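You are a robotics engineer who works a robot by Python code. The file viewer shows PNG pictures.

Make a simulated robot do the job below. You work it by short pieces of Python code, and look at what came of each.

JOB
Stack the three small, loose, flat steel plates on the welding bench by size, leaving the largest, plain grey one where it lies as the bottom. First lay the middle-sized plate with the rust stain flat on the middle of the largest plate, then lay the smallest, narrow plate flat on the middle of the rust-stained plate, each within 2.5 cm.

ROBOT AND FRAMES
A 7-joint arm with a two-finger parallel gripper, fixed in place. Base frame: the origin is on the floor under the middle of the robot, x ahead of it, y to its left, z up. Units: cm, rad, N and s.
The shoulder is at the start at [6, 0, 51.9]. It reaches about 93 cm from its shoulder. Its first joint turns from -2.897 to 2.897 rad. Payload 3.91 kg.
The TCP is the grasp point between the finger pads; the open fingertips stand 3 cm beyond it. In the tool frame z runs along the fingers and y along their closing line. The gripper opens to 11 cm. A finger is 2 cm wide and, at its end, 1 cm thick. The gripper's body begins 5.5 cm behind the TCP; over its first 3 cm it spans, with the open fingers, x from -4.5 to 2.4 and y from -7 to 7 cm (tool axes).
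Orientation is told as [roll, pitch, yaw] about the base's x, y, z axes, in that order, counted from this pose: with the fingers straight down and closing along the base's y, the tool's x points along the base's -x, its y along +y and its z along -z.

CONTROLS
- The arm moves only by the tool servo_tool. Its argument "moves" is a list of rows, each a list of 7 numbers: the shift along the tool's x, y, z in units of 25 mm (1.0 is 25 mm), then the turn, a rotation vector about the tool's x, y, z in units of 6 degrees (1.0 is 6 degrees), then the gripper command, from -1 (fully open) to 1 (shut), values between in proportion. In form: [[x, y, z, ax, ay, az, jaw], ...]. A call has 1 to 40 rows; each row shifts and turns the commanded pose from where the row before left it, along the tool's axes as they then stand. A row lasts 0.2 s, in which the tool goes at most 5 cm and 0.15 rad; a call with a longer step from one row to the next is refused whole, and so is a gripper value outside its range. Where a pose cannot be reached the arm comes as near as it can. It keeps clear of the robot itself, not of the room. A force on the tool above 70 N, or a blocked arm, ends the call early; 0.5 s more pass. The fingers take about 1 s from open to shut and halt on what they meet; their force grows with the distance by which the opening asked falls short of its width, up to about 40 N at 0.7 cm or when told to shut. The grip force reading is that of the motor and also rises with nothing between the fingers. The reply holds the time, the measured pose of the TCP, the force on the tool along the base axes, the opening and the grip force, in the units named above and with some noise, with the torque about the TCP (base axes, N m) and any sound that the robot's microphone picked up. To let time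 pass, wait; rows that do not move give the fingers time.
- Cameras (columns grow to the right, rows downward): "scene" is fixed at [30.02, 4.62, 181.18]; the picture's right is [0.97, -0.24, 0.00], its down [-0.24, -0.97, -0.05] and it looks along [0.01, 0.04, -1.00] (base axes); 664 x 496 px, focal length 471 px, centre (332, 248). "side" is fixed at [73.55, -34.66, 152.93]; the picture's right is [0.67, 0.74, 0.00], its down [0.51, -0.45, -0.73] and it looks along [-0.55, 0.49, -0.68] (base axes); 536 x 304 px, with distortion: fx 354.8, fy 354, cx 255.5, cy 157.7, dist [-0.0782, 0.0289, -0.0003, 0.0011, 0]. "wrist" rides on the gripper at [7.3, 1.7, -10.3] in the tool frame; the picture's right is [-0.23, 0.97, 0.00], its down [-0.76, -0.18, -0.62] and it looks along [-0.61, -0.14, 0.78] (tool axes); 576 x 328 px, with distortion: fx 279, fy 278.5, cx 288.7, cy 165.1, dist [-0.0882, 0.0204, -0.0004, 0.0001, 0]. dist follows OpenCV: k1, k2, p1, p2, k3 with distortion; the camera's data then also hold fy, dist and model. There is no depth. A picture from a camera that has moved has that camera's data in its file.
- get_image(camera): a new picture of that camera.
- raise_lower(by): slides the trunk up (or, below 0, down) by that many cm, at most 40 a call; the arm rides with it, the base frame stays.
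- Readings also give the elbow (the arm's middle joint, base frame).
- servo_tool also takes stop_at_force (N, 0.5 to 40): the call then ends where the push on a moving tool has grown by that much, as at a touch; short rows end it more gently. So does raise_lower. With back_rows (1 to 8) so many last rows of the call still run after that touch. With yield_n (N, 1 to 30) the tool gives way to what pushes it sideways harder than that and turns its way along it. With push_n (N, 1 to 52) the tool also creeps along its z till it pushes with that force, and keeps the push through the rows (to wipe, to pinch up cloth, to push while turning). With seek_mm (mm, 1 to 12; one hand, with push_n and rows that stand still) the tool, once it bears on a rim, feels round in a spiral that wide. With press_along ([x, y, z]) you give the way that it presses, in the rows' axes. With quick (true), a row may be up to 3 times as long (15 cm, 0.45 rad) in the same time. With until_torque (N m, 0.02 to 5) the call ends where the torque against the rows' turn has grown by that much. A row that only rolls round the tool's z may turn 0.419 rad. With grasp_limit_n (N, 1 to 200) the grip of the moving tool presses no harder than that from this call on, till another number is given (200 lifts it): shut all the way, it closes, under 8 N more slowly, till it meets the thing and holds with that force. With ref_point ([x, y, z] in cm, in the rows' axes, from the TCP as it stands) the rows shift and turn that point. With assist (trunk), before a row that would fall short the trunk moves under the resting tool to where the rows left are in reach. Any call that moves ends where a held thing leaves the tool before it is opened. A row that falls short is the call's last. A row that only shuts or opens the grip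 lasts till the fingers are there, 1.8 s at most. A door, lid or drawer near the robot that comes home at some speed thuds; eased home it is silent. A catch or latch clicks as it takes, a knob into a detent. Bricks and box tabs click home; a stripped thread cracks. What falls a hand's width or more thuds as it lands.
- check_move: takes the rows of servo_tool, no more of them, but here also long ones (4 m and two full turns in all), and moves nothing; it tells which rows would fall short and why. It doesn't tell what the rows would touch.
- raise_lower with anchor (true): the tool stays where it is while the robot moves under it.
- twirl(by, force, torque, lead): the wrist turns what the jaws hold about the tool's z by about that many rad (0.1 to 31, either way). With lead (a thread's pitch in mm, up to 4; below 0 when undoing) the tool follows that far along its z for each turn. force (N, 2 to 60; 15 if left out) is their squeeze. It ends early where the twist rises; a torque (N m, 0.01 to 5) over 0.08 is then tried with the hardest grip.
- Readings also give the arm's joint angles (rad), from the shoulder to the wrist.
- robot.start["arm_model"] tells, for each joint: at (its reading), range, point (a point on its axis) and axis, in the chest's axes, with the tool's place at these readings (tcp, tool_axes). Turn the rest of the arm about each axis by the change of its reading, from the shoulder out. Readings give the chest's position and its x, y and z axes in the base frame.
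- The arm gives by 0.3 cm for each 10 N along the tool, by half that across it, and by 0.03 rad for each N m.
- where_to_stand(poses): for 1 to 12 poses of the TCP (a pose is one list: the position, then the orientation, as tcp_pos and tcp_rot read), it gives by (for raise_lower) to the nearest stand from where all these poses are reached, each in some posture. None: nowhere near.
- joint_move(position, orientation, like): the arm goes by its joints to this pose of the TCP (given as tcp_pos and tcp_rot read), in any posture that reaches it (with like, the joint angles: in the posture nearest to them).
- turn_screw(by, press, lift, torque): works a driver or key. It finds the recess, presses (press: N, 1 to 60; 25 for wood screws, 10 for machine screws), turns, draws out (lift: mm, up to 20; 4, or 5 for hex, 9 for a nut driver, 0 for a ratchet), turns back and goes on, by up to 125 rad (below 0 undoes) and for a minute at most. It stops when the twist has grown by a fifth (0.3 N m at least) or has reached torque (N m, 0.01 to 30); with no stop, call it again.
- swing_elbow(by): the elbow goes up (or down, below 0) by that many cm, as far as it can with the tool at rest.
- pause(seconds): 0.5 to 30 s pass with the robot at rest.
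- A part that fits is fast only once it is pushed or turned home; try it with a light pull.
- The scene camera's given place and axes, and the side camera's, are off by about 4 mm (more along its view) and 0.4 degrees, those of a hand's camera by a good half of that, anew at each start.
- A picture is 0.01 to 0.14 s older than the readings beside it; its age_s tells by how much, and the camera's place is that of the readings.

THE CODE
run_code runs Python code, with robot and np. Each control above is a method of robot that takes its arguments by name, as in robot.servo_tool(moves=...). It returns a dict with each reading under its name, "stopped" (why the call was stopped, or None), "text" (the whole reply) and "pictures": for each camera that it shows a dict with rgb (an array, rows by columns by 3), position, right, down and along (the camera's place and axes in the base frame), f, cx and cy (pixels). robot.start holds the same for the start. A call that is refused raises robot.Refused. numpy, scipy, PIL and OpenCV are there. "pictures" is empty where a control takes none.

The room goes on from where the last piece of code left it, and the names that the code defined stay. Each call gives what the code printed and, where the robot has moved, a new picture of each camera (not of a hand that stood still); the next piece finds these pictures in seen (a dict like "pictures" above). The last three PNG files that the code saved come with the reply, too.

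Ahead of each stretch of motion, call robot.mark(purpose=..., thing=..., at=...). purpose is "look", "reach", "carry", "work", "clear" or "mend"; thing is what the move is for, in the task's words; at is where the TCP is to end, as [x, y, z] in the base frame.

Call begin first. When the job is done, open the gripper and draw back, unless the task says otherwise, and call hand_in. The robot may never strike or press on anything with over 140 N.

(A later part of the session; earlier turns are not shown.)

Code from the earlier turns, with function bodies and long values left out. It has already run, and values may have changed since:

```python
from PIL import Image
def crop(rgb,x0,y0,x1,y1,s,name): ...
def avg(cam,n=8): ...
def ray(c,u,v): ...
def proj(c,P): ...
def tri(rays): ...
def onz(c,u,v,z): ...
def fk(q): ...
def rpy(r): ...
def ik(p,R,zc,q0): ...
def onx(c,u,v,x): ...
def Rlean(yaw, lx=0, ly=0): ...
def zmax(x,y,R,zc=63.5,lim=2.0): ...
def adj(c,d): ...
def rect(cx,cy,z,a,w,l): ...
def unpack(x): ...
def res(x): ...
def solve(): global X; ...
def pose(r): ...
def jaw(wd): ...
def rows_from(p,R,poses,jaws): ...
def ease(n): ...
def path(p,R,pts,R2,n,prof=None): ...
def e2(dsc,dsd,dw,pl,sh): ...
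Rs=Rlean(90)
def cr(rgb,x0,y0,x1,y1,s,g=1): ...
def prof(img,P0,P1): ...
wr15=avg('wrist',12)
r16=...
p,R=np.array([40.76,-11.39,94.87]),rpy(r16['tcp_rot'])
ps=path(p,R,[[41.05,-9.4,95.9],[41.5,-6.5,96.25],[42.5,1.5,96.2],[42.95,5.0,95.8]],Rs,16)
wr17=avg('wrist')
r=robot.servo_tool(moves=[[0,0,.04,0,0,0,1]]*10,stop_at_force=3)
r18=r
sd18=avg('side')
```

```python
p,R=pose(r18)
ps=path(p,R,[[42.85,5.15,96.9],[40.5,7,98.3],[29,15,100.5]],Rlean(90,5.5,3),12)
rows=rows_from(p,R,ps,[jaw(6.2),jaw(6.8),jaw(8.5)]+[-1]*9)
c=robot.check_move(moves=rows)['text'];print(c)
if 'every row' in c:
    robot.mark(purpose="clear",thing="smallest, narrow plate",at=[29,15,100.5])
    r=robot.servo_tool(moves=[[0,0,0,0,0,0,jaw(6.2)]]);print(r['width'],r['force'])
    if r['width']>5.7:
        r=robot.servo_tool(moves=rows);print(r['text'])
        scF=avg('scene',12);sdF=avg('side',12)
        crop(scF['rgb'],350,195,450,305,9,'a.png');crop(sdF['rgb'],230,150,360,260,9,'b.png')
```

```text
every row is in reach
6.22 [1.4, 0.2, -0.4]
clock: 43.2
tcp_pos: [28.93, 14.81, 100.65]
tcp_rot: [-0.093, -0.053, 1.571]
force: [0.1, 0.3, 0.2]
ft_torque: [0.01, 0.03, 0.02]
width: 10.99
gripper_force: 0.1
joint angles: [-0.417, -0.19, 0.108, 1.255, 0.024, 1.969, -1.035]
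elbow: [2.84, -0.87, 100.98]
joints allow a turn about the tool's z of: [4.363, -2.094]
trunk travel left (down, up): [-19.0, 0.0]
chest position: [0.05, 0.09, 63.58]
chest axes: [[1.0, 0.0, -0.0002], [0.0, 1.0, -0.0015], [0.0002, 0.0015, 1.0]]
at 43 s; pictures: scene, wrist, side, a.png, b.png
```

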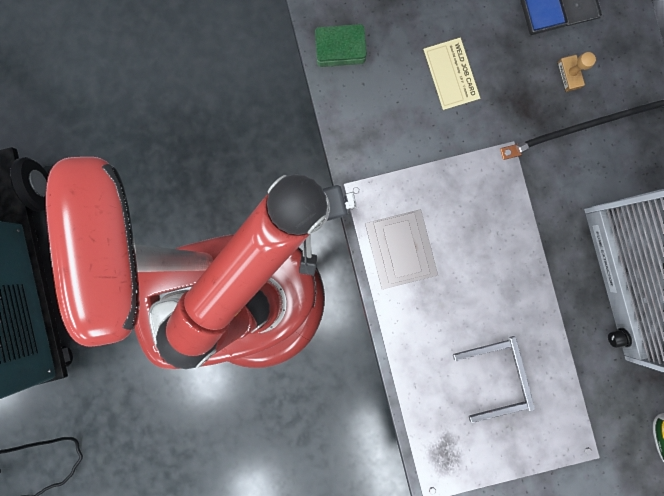

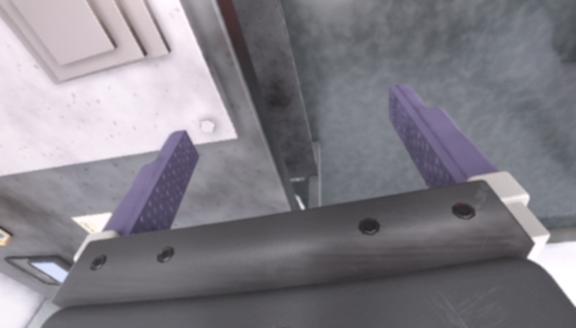

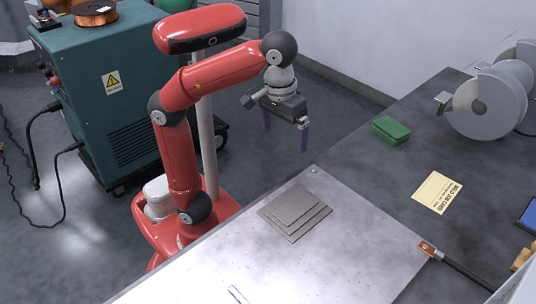

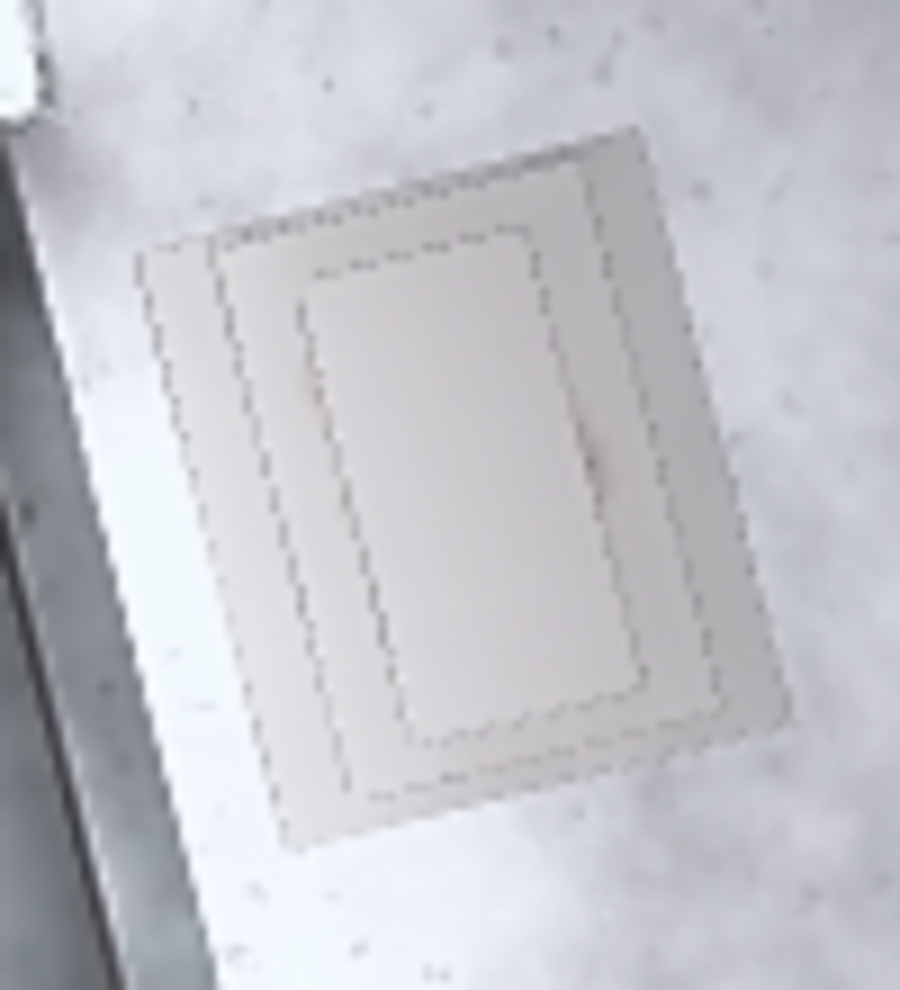

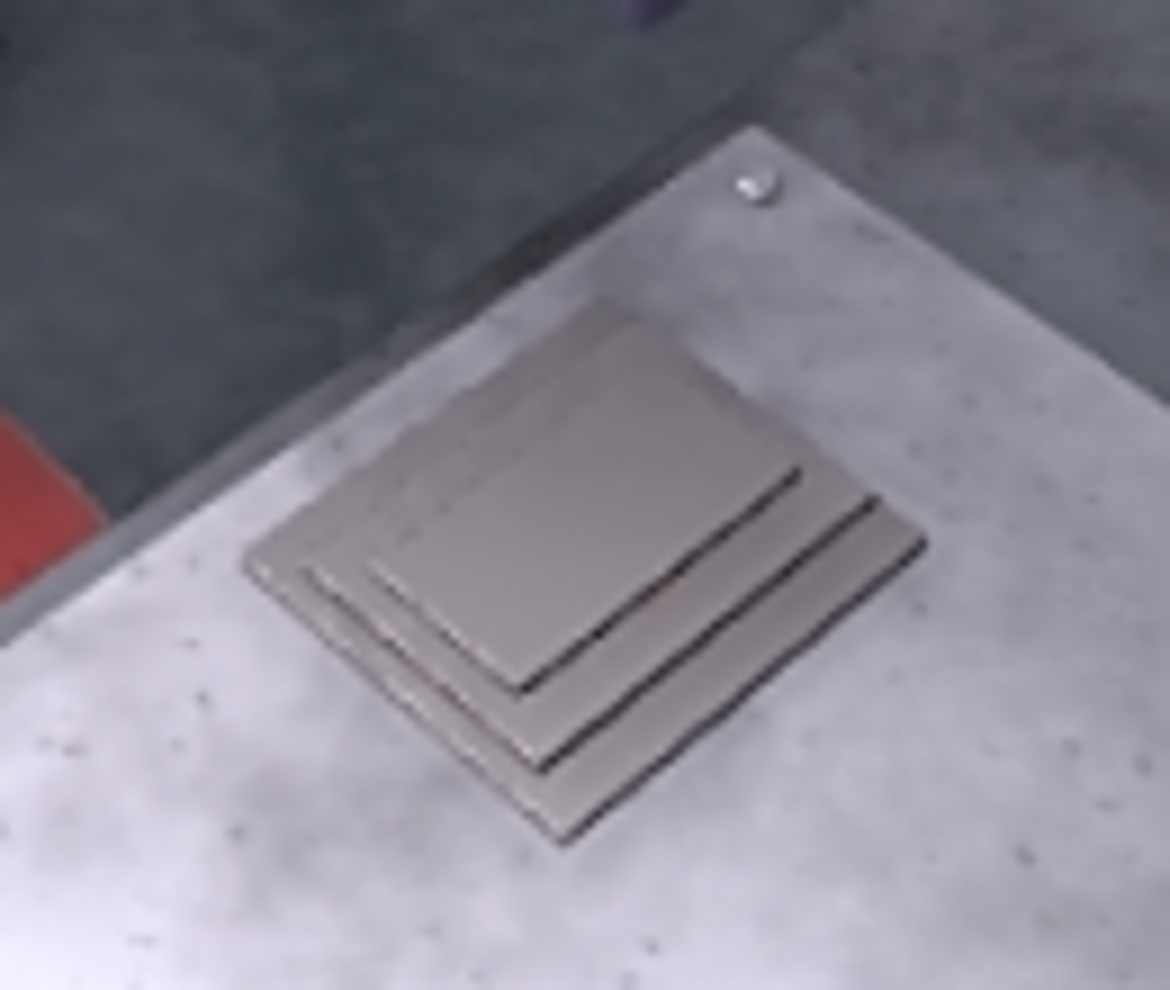

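```python
a=adj(scF,X[:6])
cen=lambda pts,z:np.mean([onz(a,349.5+u/9,194.5+v/9,z) for u,v in pts],0)
cb=cen(((135,252),(636,126),(793,720),(290,853)),91.8)
cm=cen(((209,252),(582,160),(724,712),(352,806)),92.3)
cs=cen(((297,282),(529,224),(648,688),(416,748)),92.7)
print(cb,cm,cs,np.linalg.norm((cm-cb)[:2]),np.linalg.norm((cs-cm)[:2]),'big moved',np.linalg.norm(cb[:2]-X[24:26]))
```

```text
[42.98  5.06 91.8 ] [43.    5.14 92.3 ] [43.04  5.04 92.7 ] 0.0868687863767869 0.10498832920201223 big moved 0.03315276383112623
at 43 s; pictures: none, as the robot has not moved
```

Request:
hand_in()

```text
Handed in.
```

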